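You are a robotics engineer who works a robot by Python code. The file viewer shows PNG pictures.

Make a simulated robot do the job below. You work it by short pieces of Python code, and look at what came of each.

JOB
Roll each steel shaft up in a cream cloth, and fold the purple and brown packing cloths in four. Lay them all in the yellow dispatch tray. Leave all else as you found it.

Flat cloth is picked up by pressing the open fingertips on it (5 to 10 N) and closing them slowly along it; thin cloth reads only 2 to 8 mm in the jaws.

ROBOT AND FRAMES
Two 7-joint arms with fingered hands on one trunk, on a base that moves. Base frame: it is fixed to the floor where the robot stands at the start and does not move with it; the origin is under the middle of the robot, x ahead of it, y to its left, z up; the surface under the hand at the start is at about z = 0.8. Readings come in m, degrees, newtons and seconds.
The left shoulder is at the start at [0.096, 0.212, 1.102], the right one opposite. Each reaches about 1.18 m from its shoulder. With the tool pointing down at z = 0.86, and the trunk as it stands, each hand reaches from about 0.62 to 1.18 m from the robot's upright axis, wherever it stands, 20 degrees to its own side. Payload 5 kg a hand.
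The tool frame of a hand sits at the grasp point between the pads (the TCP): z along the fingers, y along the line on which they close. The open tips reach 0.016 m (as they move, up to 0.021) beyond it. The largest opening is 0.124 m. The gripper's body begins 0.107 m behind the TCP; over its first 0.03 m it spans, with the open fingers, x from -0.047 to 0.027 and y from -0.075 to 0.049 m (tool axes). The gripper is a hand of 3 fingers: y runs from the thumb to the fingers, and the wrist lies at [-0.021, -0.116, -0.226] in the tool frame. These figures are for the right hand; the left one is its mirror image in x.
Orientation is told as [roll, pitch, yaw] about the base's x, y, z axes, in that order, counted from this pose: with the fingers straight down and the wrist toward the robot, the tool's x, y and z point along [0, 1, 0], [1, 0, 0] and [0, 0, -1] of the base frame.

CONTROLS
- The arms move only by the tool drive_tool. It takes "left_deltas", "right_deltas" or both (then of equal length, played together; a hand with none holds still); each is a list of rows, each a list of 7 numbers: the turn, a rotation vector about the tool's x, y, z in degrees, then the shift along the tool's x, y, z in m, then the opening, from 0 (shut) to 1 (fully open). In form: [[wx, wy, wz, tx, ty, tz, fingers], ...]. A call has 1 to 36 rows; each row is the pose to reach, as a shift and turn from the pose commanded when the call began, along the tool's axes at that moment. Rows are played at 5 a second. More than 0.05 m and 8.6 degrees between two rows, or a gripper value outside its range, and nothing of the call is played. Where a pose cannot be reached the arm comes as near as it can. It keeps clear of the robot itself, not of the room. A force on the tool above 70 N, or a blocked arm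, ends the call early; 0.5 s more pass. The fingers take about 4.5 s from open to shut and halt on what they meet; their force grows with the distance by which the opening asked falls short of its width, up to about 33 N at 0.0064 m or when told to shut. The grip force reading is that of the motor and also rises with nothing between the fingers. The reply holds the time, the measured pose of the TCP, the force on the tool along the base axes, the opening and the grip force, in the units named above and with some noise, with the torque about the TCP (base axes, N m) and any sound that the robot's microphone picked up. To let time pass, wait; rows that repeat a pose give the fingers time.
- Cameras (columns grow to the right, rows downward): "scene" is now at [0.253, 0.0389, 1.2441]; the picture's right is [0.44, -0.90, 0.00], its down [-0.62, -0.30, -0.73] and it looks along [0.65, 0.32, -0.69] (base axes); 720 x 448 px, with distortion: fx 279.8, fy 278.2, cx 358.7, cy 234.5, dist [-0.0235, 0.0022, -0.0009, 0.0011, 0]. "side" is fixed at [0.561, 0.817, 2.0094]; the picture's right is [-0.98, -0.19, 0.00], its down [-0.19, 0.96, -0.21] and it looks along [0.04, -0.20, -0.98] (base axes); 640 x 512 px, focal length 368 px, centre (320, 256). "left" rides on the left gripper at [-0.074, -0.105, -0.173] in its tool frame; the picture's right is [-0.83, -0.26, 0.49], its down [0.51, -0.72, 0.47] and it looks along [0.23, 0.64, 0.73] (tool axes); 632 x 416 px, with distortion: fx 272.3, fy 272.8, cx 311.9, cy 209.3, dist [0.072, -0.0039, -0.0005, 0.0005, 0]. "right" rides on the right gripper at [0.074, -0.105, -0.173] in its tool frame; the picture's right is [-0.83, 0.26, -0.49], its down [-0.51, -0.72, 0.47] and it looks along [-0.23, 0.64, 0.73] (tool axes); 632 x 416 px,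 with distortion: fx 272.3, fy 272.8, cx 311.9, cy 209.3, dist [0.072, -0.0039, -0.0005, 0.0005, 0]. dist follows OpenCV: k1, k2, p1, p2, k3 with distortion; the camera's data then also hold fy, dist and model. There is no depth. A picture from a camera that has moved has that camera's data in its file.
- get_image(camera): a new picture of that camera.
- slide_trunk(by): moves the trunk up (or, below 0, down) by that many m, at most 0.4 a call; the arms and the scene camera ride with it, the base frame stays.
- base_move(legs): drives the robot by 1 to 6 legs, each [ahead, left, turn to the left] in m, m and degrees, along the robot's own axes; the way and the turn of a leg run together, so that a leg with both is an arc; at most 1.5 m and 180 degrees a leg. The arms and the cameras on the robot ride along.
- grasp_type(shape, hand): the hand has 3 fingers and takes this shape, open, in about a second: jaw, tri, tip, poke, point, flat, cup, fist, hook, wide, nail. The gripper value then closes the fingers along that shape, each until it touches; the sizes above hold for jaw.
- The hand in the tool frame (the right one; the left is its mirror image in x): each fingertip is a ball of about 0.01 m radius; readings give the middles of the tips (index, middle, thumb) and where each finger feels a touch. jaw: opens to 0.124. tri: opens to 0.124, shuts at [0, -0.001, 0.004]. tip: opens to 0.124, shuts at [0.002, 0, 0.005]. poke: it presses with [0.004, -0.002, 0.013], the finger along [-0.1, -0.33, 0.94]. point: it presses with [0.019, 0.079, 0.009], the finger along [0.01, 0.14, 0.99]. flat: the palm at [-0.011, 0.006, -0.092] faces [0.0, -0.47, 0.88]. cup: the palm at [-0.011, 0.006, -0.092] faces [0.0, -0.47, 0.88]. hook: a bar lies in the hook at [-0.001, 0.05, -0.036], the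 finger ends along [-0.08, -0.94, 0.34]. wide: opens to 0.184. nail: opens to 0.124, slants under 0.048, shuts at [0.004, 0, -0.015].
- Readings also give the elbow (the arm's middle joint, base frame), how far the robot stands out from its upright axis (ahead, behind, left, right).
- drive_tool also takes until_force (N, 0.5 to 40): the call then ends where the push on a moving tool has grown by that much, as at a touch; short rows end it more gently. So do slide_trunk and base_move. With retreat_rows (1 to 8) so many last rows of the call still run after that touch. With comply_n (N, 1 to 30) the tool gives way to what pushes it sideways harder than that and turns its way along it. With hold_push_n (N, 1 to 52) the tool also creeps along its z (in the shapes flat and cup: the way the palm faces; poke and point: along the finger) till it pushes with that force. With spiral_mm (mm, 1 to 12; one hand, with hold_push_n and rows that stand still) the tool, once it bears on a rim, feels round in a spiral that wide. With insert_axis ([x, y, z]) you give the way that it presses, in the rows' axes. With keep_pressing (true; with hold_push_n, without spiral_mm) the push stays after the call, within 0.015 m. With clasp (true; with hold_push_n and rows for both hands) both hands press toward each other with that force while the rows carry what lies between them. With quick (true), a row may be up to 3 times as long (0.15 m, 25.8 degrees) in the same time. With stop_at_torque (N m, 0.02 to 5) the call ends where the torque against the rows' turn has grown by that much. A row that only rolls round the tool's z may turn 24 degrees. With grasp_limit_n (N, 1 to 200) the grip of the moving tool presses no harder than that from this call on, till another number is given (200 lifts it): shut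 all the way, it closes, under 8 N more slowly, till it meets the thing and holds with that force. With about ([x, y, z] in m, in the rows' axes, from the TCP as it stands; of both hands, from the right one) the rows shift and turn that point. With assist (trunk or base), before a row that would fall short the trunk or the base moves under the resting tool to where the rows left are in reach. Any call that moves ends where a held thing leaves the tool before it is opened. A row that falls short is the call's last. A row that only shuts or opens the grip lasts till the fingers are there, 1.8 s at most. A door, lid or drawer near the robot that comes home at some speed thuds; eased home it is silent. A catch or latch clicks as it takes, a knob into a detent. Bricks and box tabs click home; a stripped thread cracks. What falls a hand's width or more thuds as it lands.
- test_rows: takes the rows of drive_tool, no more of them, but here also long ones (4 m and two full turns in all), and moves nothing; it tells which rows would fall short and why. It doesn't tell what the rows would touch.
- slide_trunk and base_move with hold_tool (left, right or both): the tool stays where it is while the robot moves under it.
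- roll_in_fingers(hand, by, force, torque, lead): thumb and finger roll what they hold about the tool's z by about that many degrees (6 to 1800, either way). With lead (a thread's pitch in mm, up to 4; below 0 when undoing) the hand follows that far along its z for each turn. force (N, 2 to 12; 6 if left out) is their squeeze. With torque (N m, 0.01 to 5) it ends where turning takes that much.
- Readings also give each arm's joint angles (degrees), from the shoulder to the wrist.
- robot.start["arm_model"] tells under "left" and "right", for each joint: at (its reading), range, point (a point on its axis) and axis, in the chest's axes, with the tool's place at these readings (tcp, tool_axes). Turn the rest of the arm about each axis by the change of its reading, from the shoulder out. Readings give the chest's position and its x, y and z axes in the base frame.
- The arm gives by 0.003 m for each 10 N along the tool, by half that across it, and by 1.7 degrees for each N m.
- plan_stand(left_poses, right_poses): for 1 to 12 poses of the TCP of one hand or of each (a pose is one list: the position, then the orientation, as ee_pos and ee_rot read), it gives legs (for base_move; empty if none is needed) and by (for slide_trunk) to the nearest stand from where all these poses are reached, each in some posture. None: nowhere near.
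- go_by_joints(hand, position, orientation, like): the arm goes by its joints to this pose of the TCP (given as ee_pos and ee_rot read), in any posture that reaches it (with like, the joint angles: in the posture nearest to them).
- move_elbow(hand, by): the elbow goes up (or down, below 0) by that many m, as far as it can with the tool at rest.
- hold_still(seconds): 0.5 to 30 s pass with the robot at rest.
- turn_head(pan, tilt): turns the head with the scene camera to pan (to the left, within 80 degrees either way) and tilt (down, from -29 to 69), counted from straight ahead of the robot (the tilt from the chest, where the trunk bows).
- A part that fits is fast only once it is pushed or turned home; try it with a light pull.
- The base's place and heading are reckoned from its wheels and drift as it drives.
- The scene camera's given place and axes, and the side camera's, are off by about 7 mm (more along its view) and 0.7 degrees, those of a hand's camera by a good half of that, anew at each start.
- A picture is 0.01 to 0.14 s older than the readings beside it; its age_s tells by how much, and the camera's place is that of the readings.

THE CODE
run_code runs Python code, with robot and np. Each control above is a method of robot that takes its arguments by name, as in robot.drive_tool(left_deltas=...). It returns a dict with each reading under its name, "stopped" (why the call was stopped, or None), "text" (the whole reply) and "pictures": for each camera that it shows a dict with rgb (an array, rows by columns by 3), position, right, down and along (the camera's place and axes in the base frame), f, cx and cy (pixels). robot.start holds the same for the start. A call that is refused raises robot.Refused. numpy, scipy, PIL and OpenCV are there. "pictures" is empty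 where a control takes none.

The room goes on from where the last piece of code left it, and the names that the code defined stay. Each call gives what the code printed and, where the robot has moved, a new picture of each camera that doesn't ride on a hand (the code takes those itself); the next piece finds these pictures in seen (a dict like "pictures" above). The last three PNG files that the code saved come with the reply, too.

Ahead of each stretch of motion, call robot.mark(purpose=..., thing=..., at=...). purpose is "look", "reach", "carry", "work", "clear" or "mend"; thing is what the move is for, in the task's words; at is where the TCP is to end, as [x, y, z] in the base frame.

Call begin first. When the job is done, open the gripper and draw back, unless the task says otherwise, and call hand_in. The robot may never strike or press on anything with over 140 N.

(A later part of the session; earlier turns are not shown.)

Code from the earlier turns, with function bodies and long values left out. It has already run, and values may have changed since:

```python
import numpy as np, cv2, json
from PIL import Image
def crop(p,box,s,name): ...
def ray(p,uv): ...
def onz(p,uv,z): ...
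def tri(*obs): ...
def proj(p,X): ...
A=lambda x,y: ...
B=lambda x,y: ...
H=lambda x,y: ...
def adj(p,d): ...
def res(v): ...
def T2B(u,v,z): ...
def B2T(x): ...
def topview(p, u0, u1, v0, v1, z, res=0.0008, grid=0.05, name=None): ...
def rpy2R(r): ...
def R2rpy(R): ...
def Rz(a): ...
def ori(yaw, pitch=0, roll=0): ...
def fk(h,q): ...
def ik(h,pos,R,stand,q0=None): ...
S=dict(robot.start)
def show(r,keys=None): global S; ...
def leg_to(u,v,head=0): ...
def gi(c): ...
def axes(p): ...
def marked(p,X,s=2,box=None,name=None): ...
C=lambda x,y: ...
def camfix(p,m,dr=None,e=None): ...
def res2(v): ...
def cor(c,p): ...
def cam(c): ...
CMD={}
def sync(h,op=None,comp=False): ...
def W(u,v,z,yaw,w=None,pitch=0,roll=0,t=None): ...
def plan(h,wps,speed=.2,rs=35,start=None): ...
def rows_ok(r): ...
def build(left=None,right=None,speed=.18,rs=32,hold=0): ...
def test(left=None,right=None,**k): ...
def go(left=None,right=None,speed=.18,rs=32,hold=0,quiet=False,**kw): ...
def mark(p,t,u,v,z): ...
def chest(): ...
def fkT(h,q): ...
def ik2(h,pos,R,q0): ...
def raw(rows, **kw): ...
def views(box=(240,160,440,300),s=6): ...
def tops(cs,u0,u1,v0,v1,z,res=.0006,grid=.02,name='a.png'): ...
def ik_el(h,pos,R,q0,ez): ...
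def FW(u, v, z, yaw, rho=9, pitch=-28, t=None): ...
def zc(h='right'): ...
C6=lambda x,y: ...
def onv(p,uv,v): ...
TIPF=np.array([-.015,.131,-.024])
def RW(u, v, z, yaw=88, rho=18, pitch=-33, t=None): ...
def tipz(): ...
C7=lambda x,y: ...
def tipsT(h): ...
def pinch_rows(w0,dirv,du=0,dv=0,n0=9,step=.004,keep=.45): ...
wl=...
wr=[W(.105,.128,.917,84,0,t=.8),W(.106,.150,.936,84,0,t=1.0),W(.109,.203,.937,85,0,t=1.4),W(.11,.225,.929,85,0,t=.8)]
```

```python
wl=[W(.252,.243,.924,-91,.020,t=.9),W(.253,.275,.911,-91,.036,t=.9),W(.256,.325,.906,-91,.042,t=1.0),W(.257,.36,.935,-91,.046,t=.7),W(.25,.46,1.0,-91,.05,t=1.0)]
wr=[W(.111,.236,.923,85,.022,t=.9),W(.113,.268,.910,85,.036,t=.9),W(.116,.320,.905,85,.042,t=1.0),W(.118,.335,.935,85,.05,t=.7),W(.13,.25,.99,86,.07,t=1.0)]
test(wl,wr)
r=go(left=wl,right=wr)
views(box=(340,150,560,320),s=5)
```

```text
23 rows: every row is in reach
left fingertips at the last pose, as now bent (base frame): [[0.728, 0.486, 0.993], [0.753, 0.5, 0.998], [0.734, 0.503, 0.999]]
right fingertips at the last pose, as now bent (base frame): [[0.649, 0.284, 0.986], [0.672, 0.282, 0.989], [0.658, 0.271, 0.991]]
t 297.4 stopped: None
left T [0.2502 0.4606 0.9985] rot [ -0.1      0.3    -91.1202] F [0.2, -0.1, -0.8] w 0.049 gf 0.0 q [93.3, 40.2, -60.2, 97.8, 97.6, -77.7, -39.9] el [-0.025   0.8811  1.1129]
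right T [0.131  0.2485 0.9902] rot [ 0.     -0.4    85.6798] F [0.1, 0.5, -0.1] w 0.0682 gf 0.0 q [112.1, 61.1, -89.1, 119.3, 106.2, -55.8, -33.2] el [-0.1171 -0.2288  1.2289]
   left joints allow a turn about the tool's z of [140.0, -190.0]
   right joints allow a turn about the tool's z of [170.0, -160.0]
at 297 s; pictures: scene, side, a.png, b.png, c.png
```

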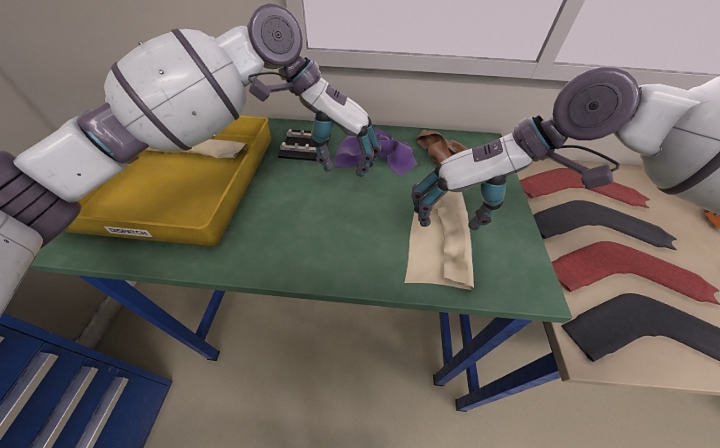

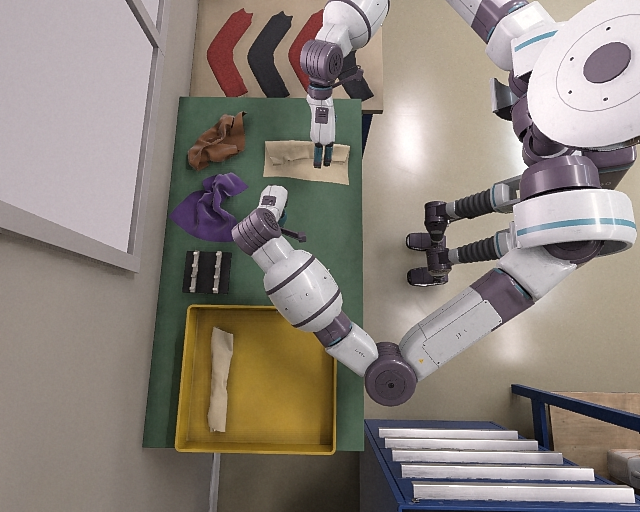

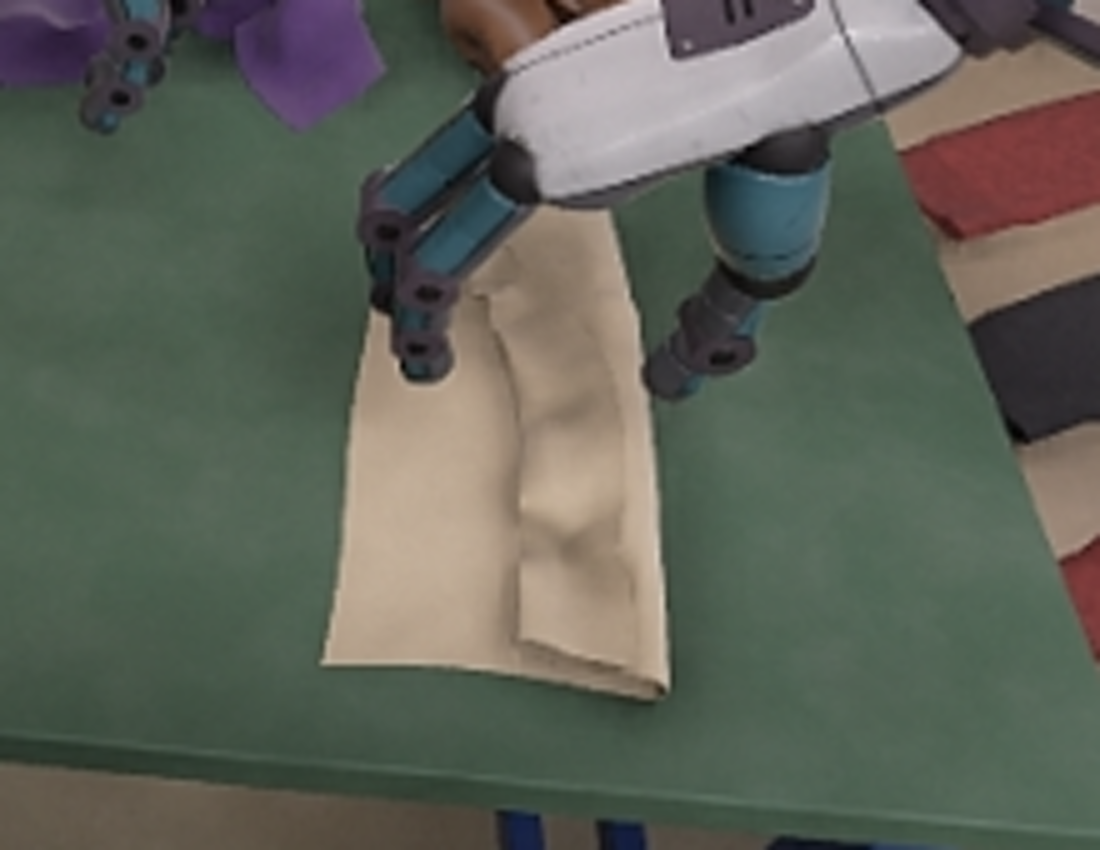

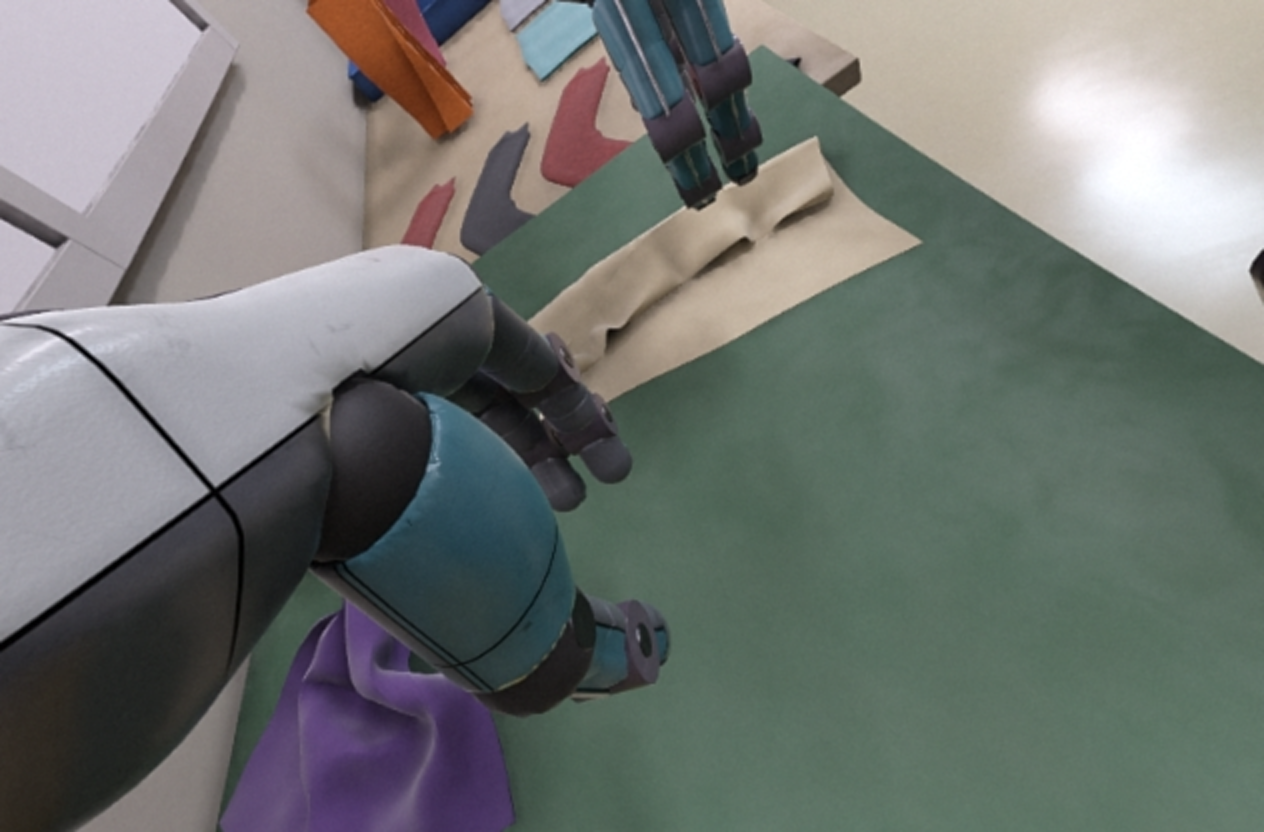

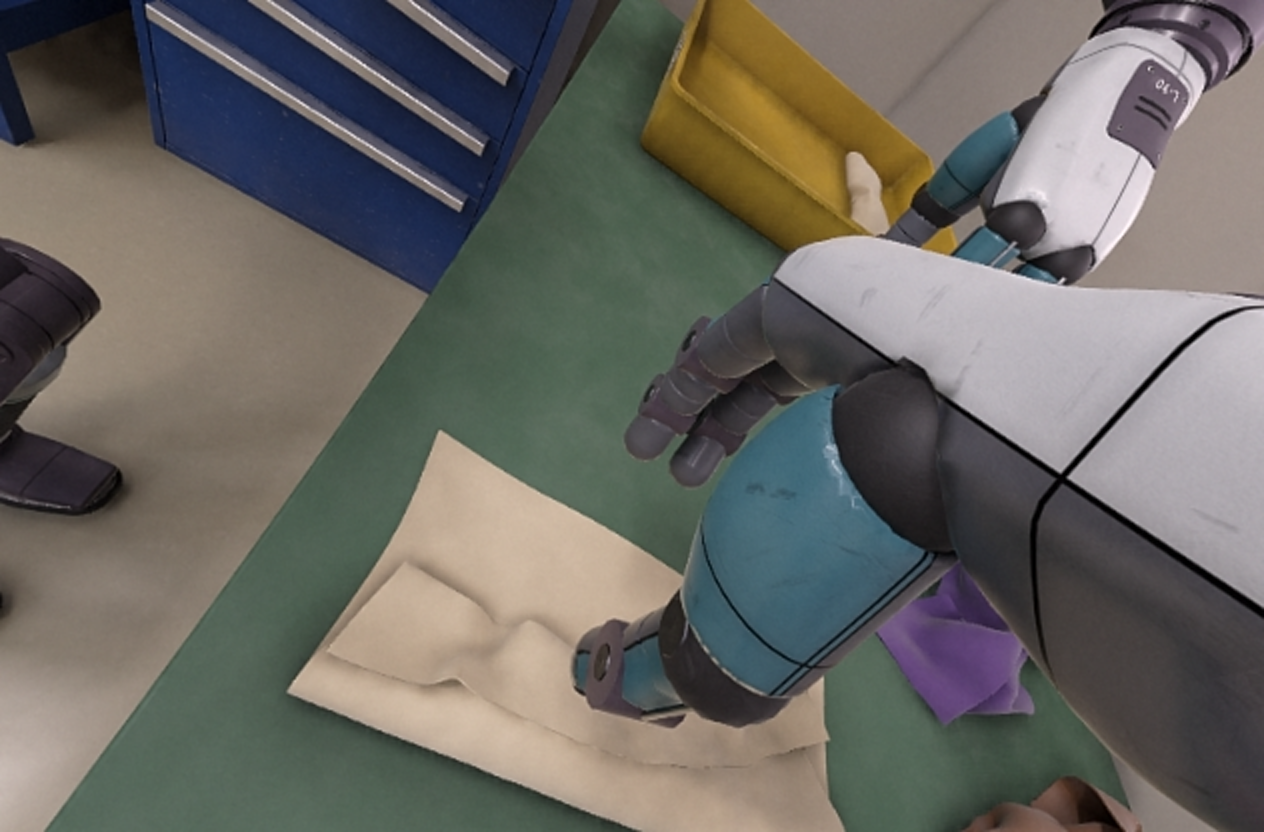

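```python
tops(['side','right','scene'],.0,.34,.14,.34,.897,.0005,.02,'a.png')
tops(['left'],.0,.34,.14,.34,.897,.0005,.02,'b.png')
print(TIPF)
for pitch in(-31,-26,-22):
    w=RW(.18,.25,.92,86,16,pitch)
    P,R=w['p'],w['R']
    print(pitch,'tcp',B2T(P),'idx',B2T(P+R@np.array([0.0158,0.1179,-0.03])),'thumb',B2T(P+R@np.array([0.0513,0.0693,-0.0585])),'palm',B2T(P+R@np.array([-0.011,0.006,-0.092])),'wrist',B2T(P+R@np.array([-0.021,-0.116,-0.226])),'cam',B2T(P+R@np.array([0.074,-0.105,-0.173])))
```

```text
[-0.015  0.131 -0.024]
-31 tcp [0.1344 0.153  0.8395] idx [0.149  0.2378 0.9269] thumb [0.1109 0.184  0.9362] palm [0.1646 0.1086 0.9152] wrist [ 0.1764 -0.0663  0.9625] cam [ 0.0769 -0.0225  0.9505]
-26 tcp [0.1364 0.1456 0.8482] idx [0.1494 0.2377 0.9282] thumb [0.1126 0.184  0.9421] palm [0.168  0.1083 0.9272] wrist [ 0.1842 -0.0616  0.9888] cam [ 0.0837 -0.0214  0.9738]
-22 tcp [0.1382 0.1402 0.8556] idx [0.1496 0.2377 0.9291] thumb [0.114  0.1843 0.9468] palm [0.1708 0.1089 0.9367] wrist [ 0.1906 -0.0562  1.0094] cam [ 0.0892 -0.019   0.9923]
at 297 s; pictures: a.png, b.png
```

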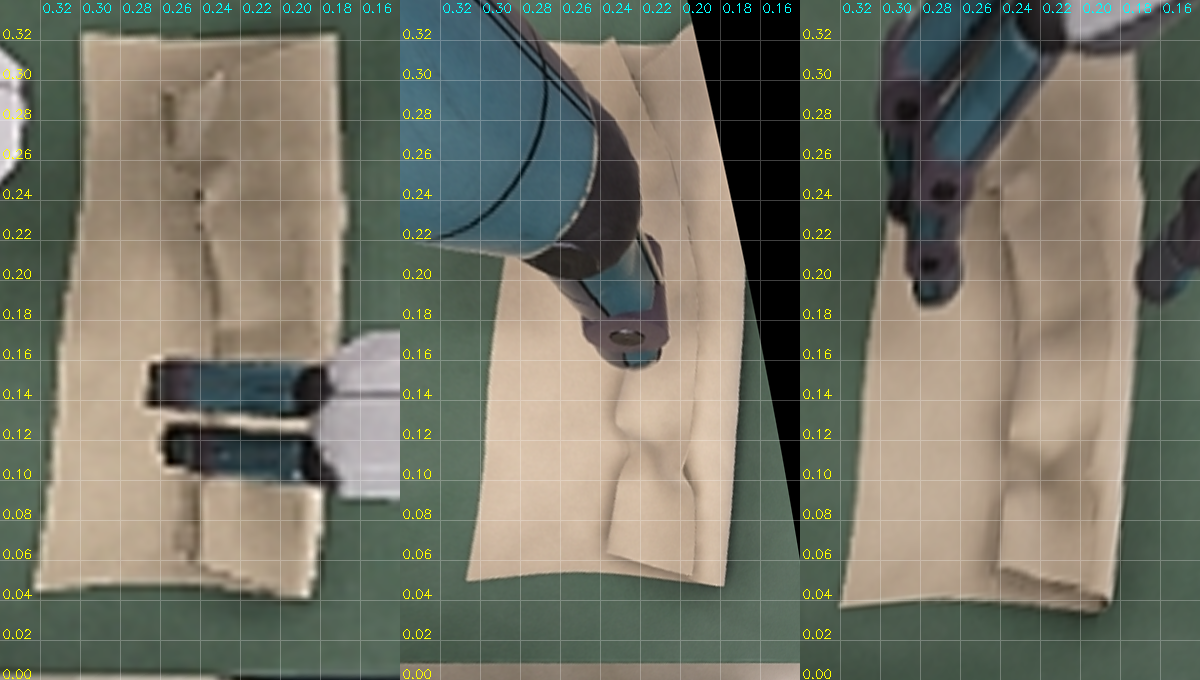

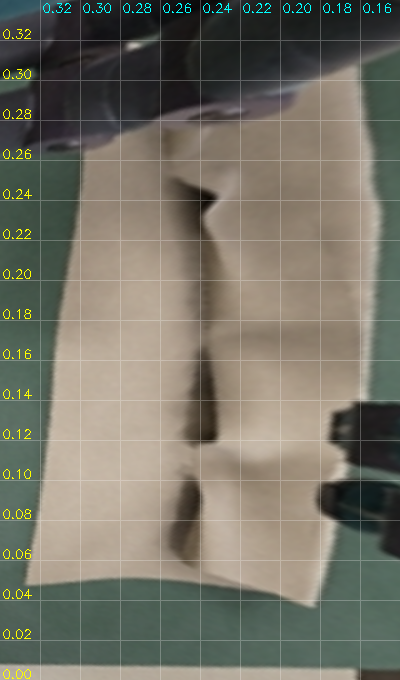

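```python
mark('work','cream cloth over the steel shaft',*B2T(RW(.20,.285,.904,86,9,-20)['p']))
r=robot.grasp_type(shape='flat',hand='right');S.update({k:v for k,v in r.items() if k!='pictures'});CMD['right'][2]=1.
wr=[RW(.185,.215,.965,86,9,-17,t=1.6),RW(.192,.193,.932,86,9,-20,t=.7),RW(.193,.198,.9215,86,9,-20,t=.5),RW(.195,.23,.9135,86,9,-20,t=.7),RW(.197,.26,.908,86,9,-20,t=.6),RW(.199,.288,.904,86,9,-20,t=.6)]
test(right=wr)
r=go(right=wr)
print(tipsT('right'))
views(box=(340,150,560,320),s=5)
```

```text
24 rows: every row is in reach
right fingertips at the last pose, as now bent (base frame): [[0.69, 0.303, 0.906], [0.718, 0.316, 0.893], [0.659, 0.243, 0.923]]
t 304.3 stopped: None
left T [0.2503 0.4608 0.9992] rot [ -0.1      0.3    -91.1202] F [0.3, -0.3, -0.8] w 0.049 gf 0.0 q [93.4, 40.2, -60.1, 97.9, 97.6, -77.8, -39.9] el [-0.0246  0.882   1.1119]
right T [0.1673 0.1742 0.8395] rot [  9.7    -19.9     82.1798] F [0.5, 0.5, 0.4] w 0.119 gf 0.0 q [91.5, 63.4, -86.8, 98.1, 137.9, -51.1, -75.8] el [-0.1548 -0.2396  1.1449]
   right joints allow a turn about the tool's z of [40.0, -130.0]
[[0.1709 0.2747 0.9105]
 [0.2017 0.2862 0.9042]
 [0.133  0.2211 0.9253]]
at 304 s; pictures: scene, side, a.png, b.png, c.png
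```

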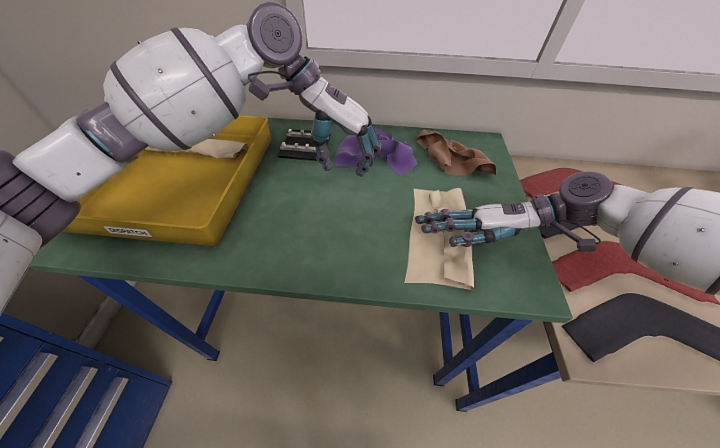

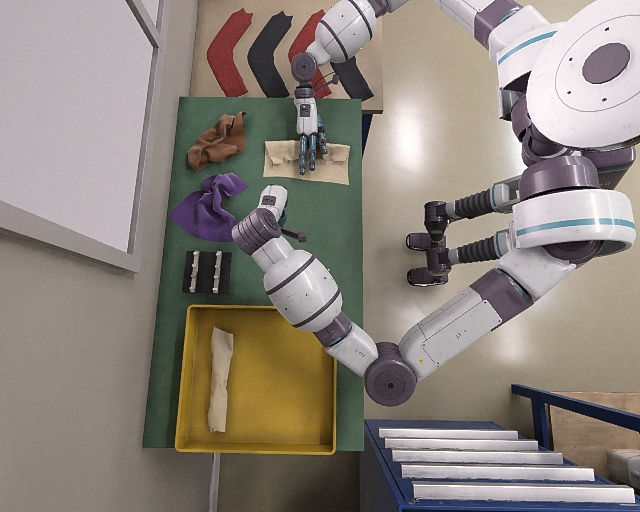

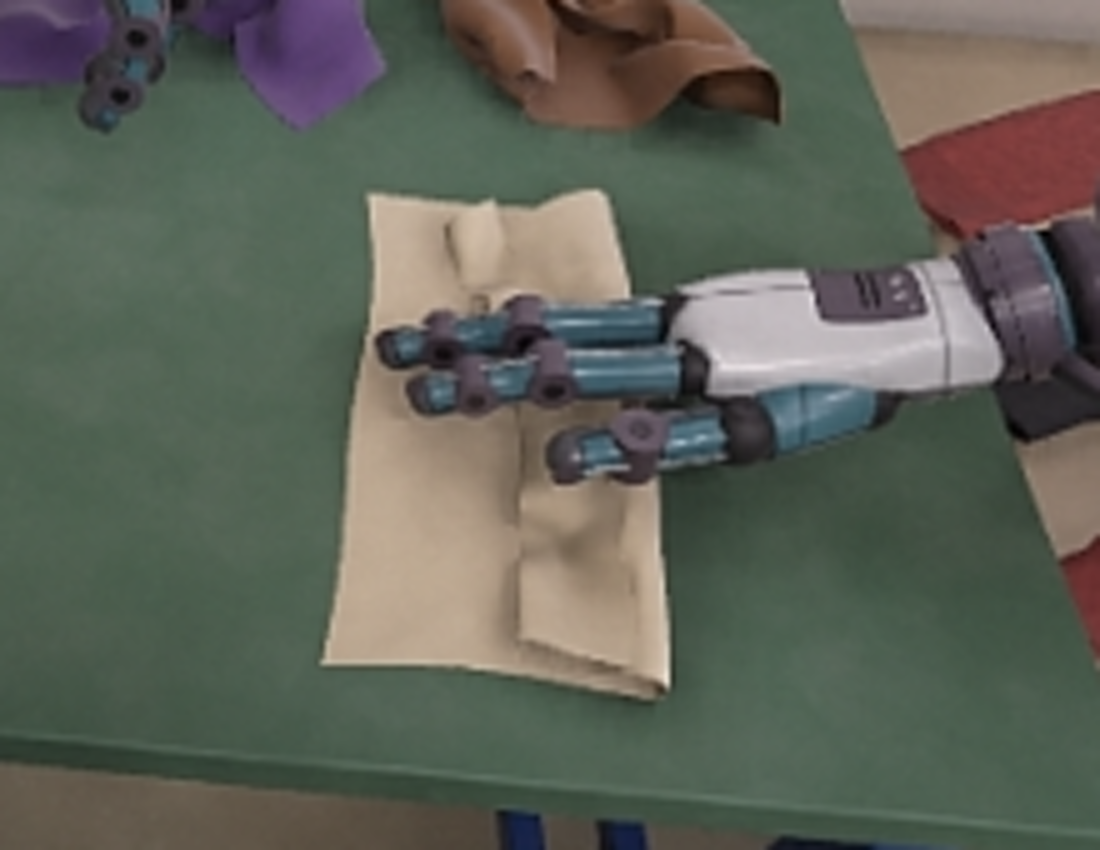

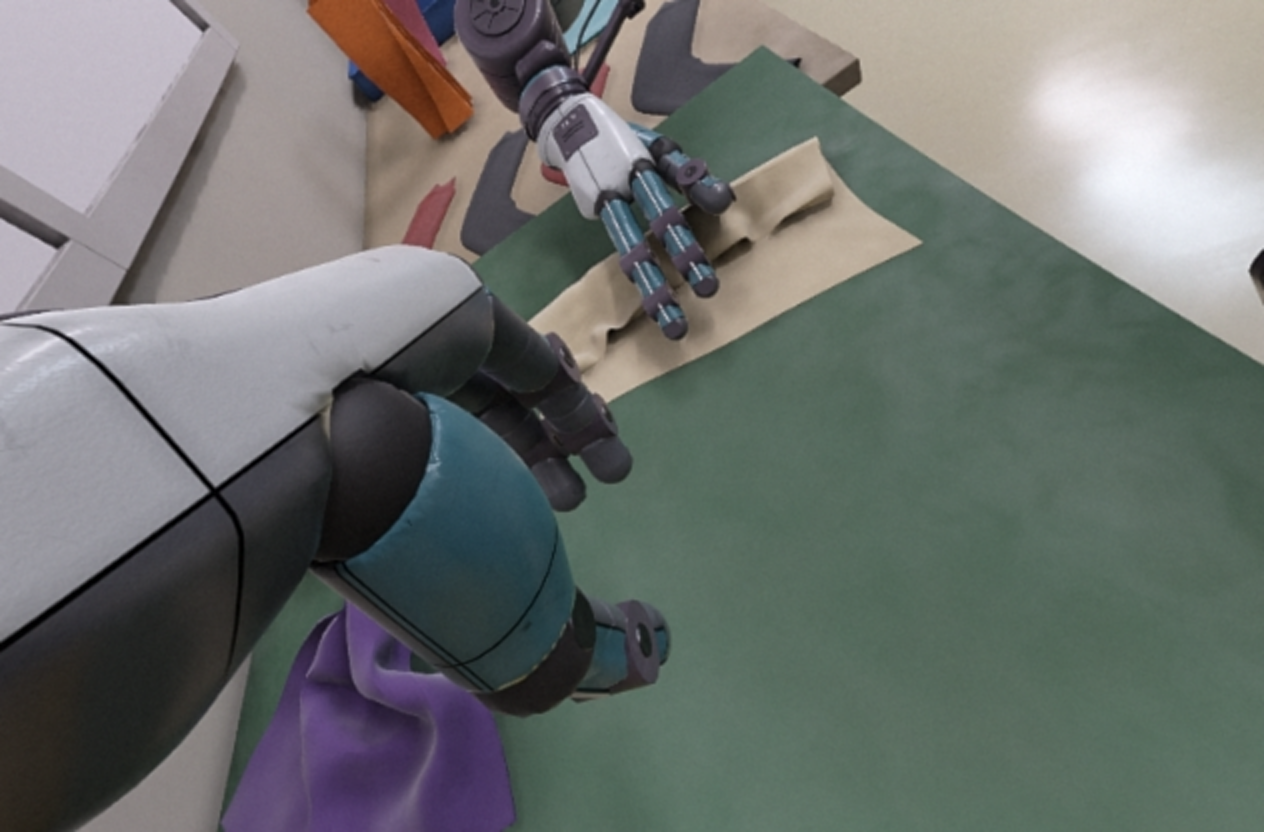

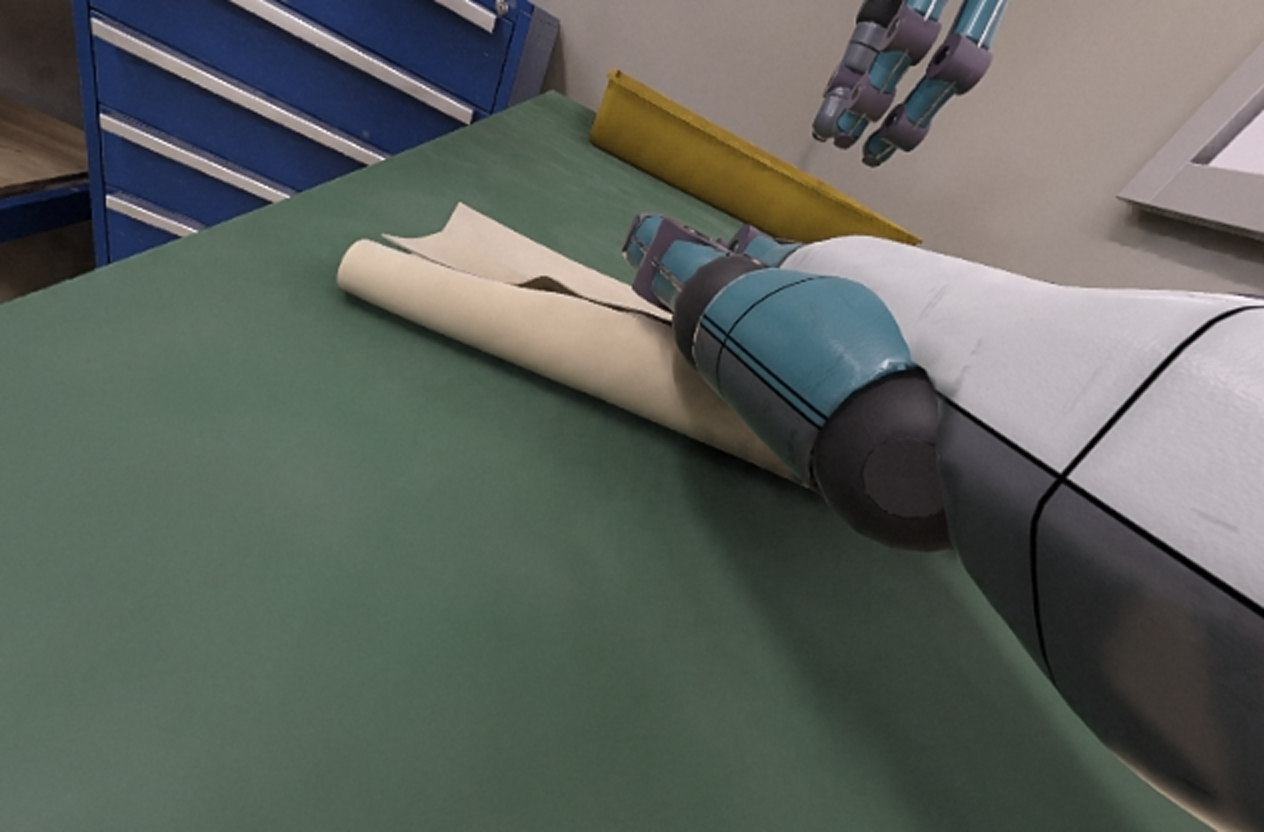

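```python
mark('mend','cream cloth over the steel shaft',*B2T(RW(.195,.30,.906,86,16,-24)['p']))
r=go(right=[RW(.194,.262,.916,86,13,-22,t=.5),RW(.19,.235,.918,86,16,-24,t=.5)],quiet=True)
r=go(right=[RW(.19,.235,.904,86,16,-24,t=.8)],until_force=2,quiet=True)
t0=tipz();print(t0,S['right_ft_force'],S['right_touch'],S['stopped'])
r=go(right=[RW(t0[0],t0[1]+.001,t0[2]-.0005,86,16,-24,t=.4),RW(t0[0]+.0045,t0[1]+.065,t0[2]-.005,86,16,-24,t=1.8)],hold_push_n=4)
print(tipsT('right'))
views(box=(340,150,560,320),s=5)
```

```text
[0.1909 0.2352 0.9037] [-0.3, 0.6, 1.6] [[0.0123, 0.0132, 0.0152], None, None] stopped in row 4 (right hand): the force on the tool changed by as much as was asked; the commanded pose now lies on the row's line, as far along as the tool got
t 310.2 stopped: None
left T [0.2499 0.4607 0.9991] rot [ -0.1      0.3    -91.1202] F [0.3, 0.0, -1.0] w 0.049 gf 0.1 q [93.3, 40.2, -60.1, 97.8, 97.6, -77.8, -39.9] el [-0.025   0.881   1.1128]
right T [0.1517 0.1922 0.8277] rot [ 17.5    -23.6     78.2798] F [0.3, 0.5, 2.7] w 0.119 gf 0.0 q [86.6, 61.7, -83.9, 96.1, 142.8, -53.1, -75.4] el [-0.1532 -0.2316  1.1219]
   right_touch [None, [-0.0182, 0.059, -0.0707], None]
   right joints allow a turn about the tool's z of [40.0, -130.0]
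[[0.1655 0.2862 0.9059]
 [0.1957 0.2979 0.8972]
 [0.1283 0.232  0.9205]]
at 310 s; pictures: scene, side, a.png, b.png, c.png
```

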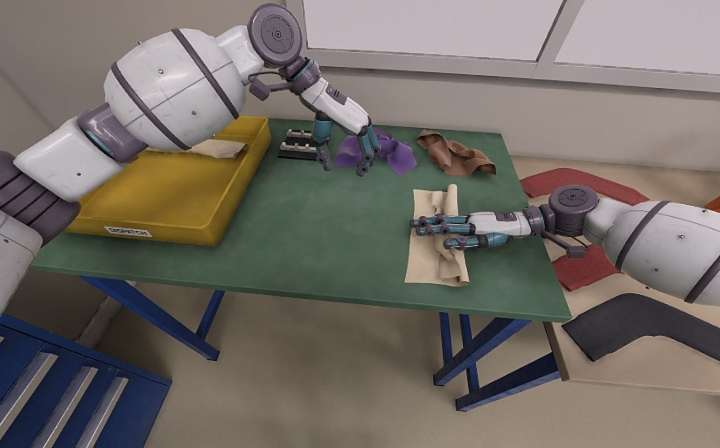

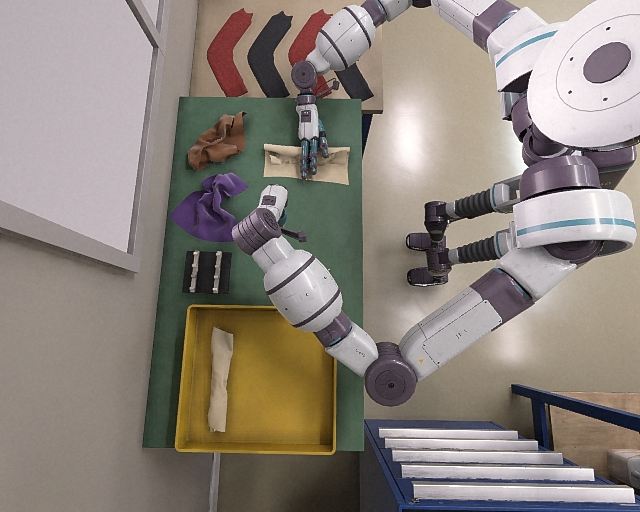

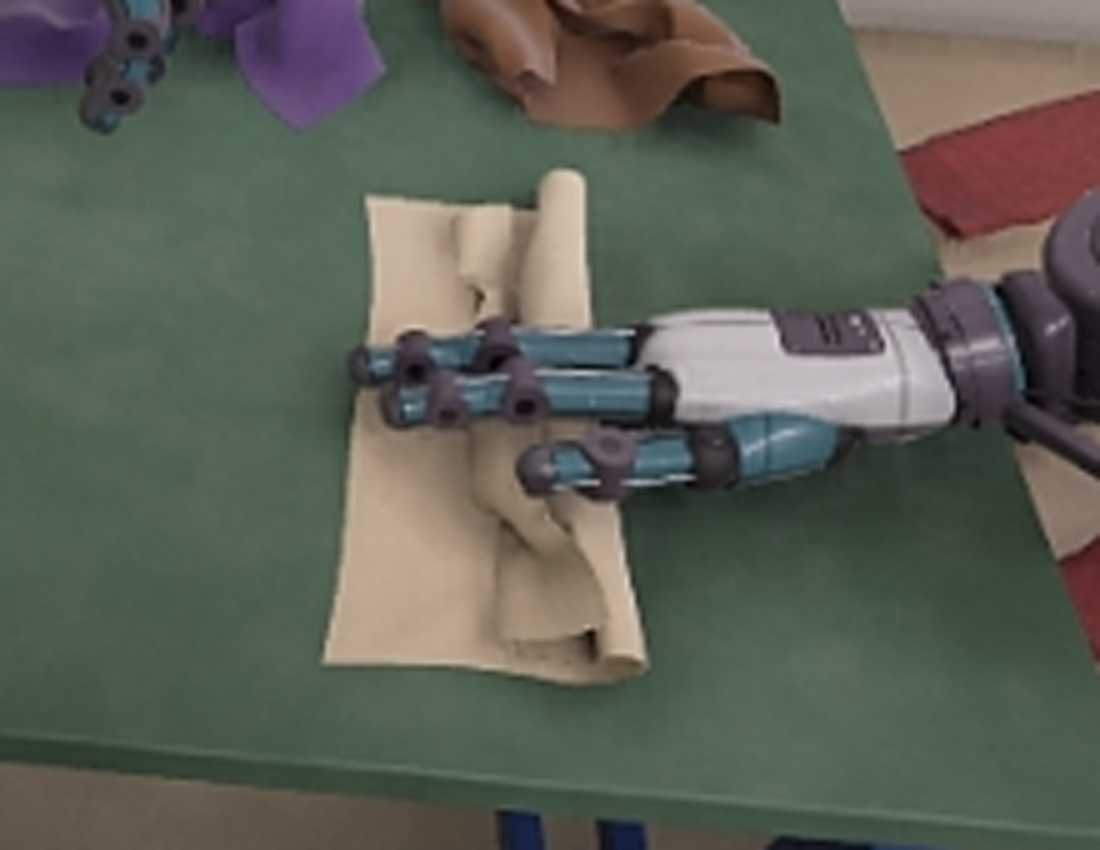

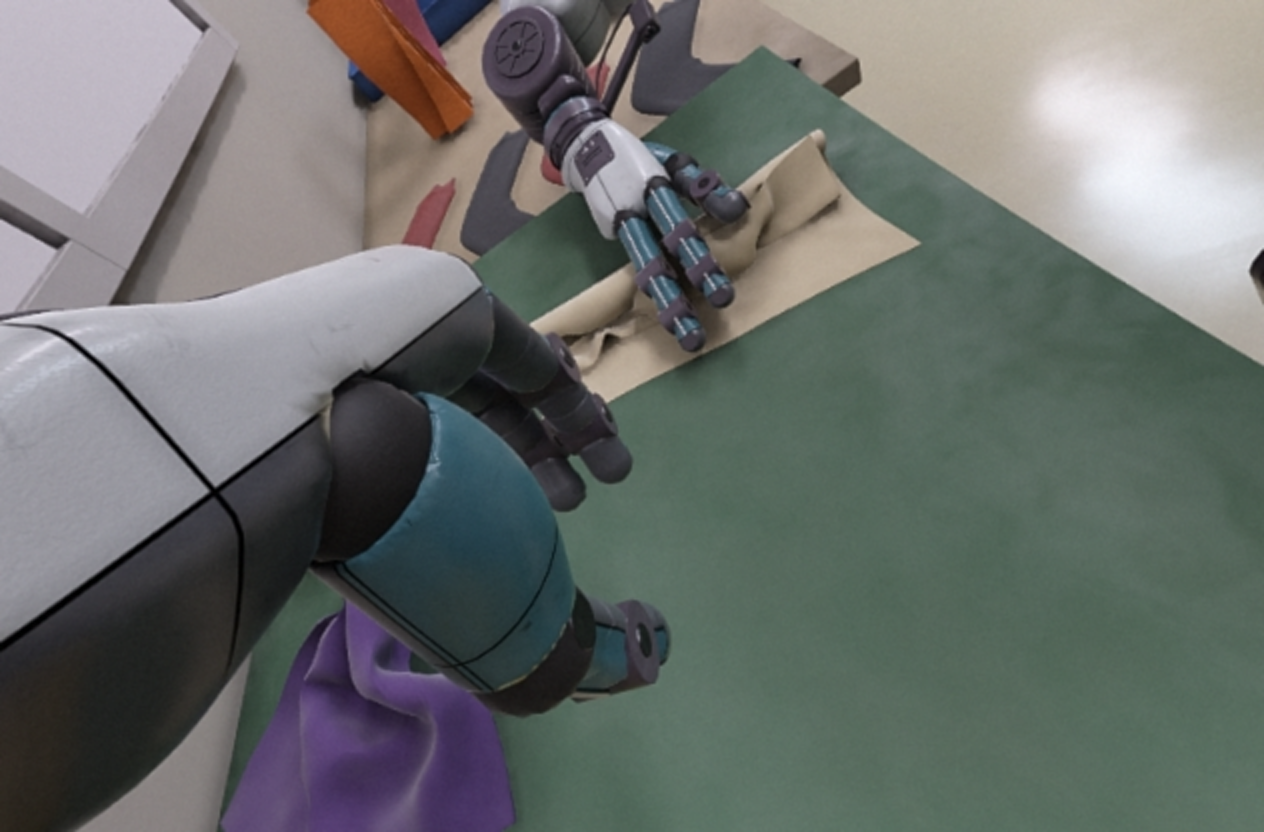

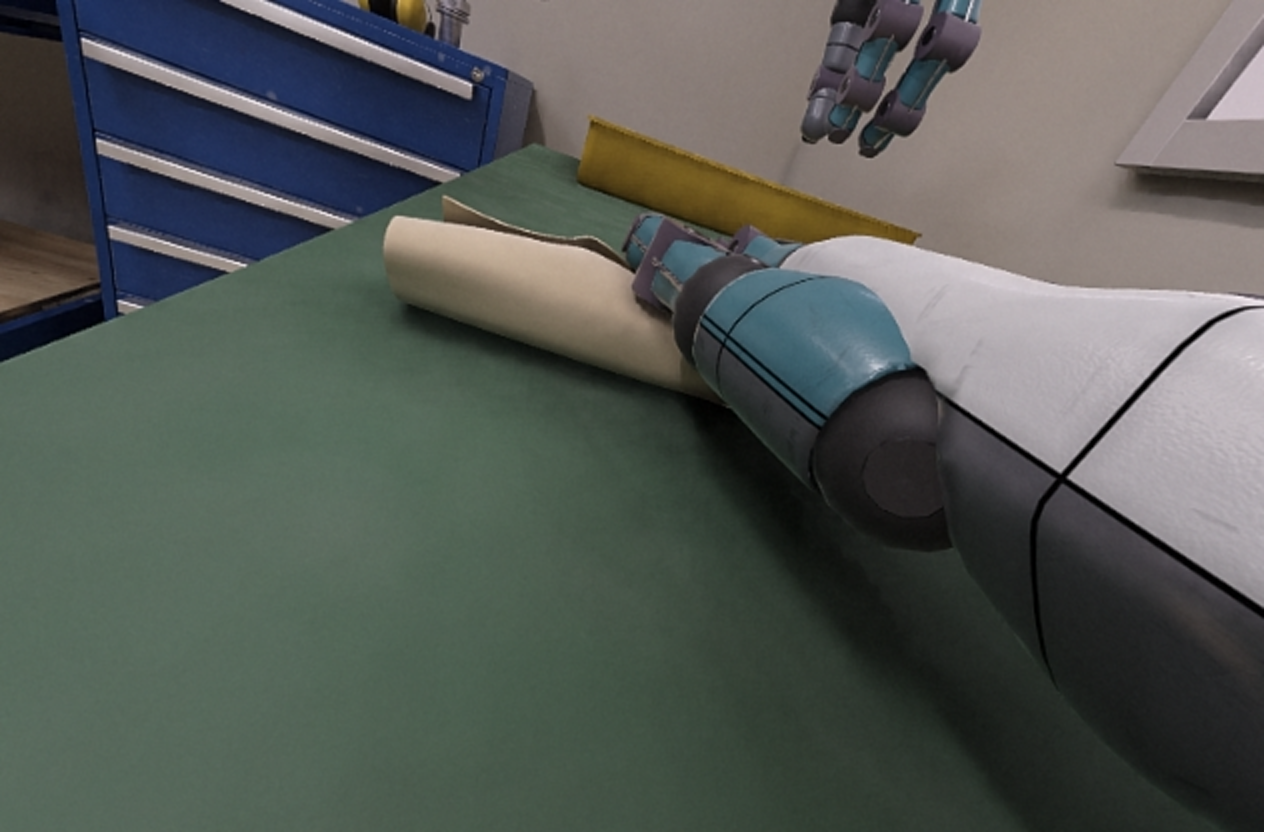

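```python
ps=cam('scene');pl=cam('left');pd=cam('side')
def avg(c,n=6):
    p=cam(c);a=p['rgb'].astype(float)
    for i in range(n-1):a+=cam(c)['rgb']
    p=dict(p);p['rgb']=(a/n).astype(np.uint8);return p
ps=avg('scene');pl=avg('left');pd=avg('side')
marked(ps,None,9,(395,175,495,295),'a.png');marked(pl,None,6,(255,55,470,205),'b.png')
Image.fromarray(topview(pd,.0,.34,.14,.34,.897,.0004,.02)).save('c.png')
```

```text
at 310 s; pictures: a.png, b.png, c.png
```

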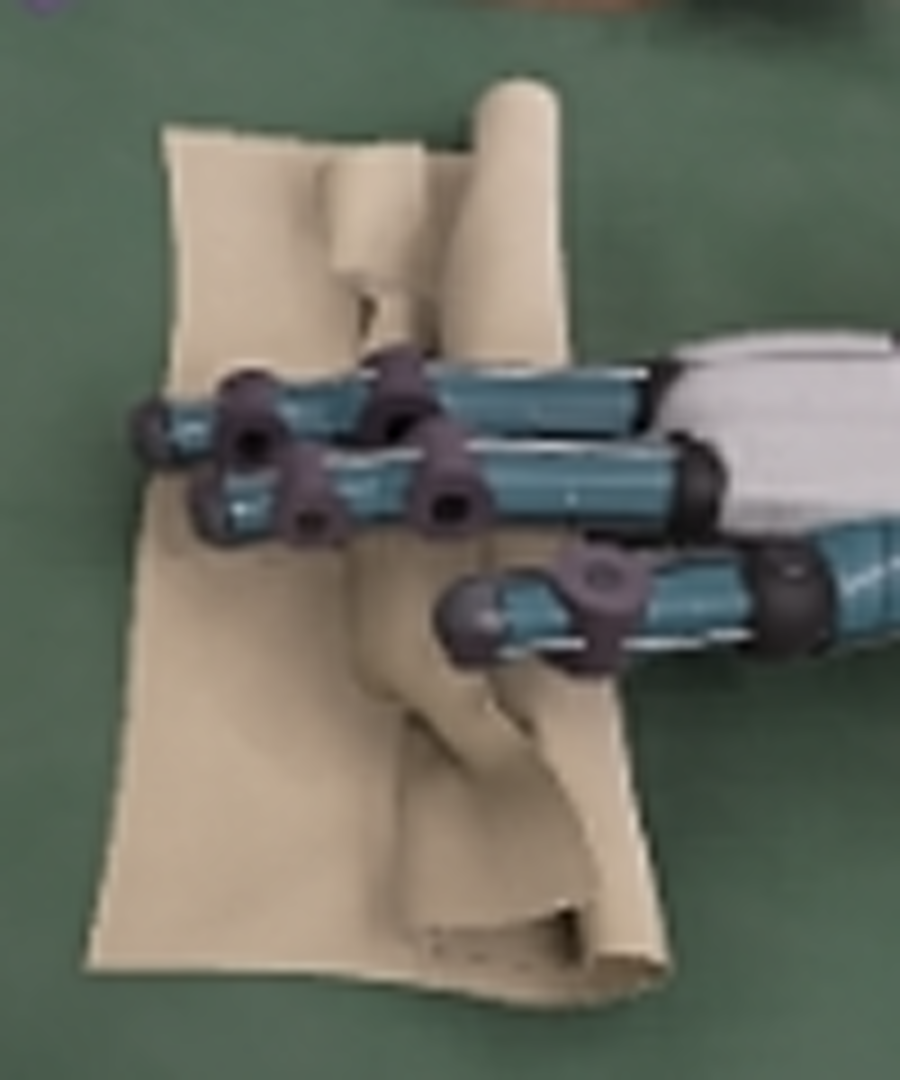

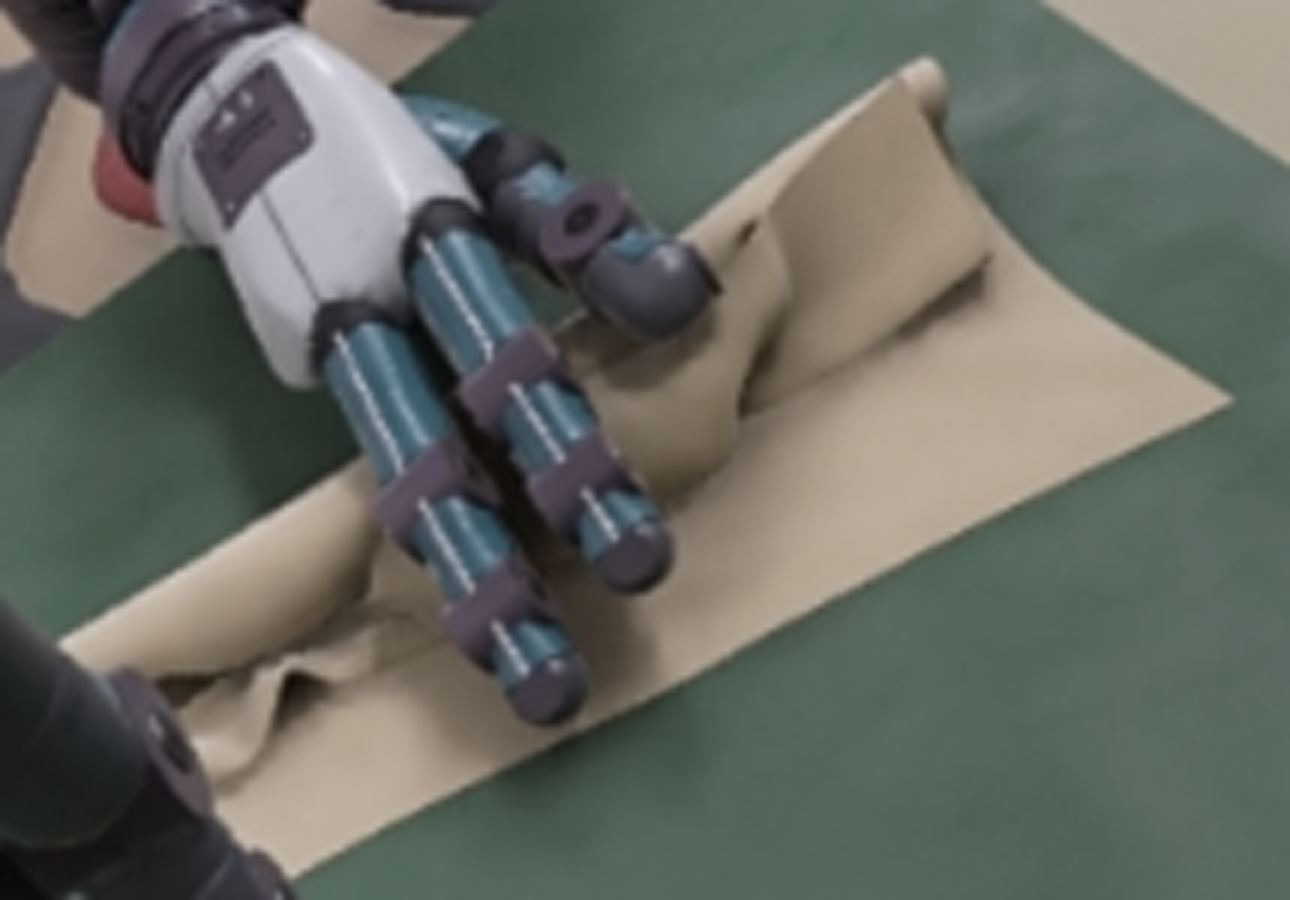

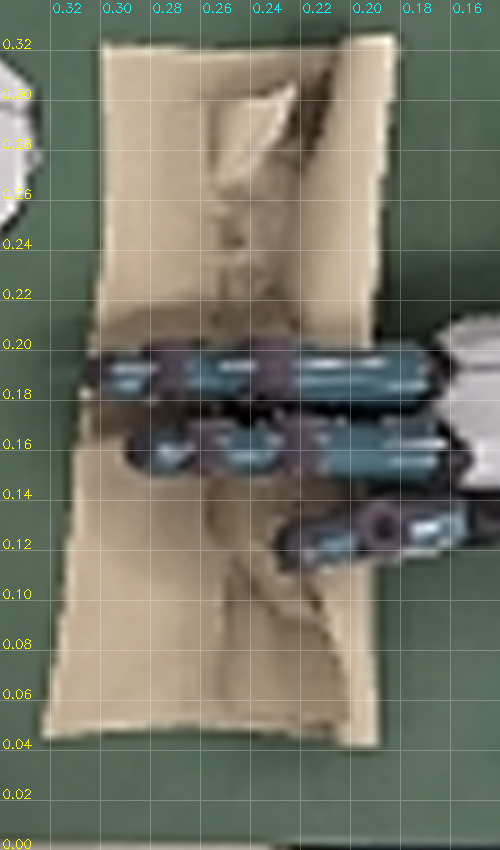

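```python
mark('work','steel shaft rolled in cream cloth',*B2T(RW(.198,.39,.905,86,16,-26)['p']))
r=go(right=[RW(.195,.294,.918,86,16,-25,t=.5),RW(.188,.235,.930,86,16,-26,t=.8),RW(.187,.218,.923,86,16,-26,t=.4)],quiet=True)
r=go(right=[RW(.187,.218,.905,86,16,-26,t=.8)],until_force=3)
t0=tipz();print(t0,S['right_ft_force'],S['right_touch'])
ps=avg('scene');pl=avg('left');pd=avg('side')
marked(ps,None,9,(395,175,495,295),'a.png');marked(pl,None,6,(255,55,470,205),'b.png')
Image.fromarray(topview(pd,.0,.34,.14,.34,.897,.0004,.02)).save('c.png')
```

```text
t 314.0 stopped: stopped in row 4 (right hand): the force on the tool changed by as much as was asked; the commanded pose now lies on the row's line, as far along as the tool got
left T [0.2499 0.4608 0.999 ] rot [ -0.1      0.3    -91.1202] F [0.0, 0.0, -1.1] w 0.049 gf 0.1 q [93.3, 40.2, -60.1, 97.8, 97.6, -77.8, -39.9] el [-0.0246  0.882   1.1128]
right T [0.1423 0.1139 0.841 ] rot [ 17.6    -25.8     77.7798] F [0.3, 1.4, 3.6] w 0.119 gf 0.0 q [83.8, 67.4, -80.4, 93.3, 147.8, -60.3, -81.9] el [-0.1933 -0.2562  1.136 ]
   right joints allow a turn about the tool's z of [50.0, -120.0]
   stopped in row 4 (right hand) the force on the tool changed by as much as was asked; the commanded pose now lies on the row's line, as far along as the tool got
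[0.1859 0.2184 0.9117] [0.3, 1.4, 3.6] [None, [-0.0182, 0.059, -0.0707], None]
at 316 s; pictures: scene, side, a.png, b.png, c.png
```

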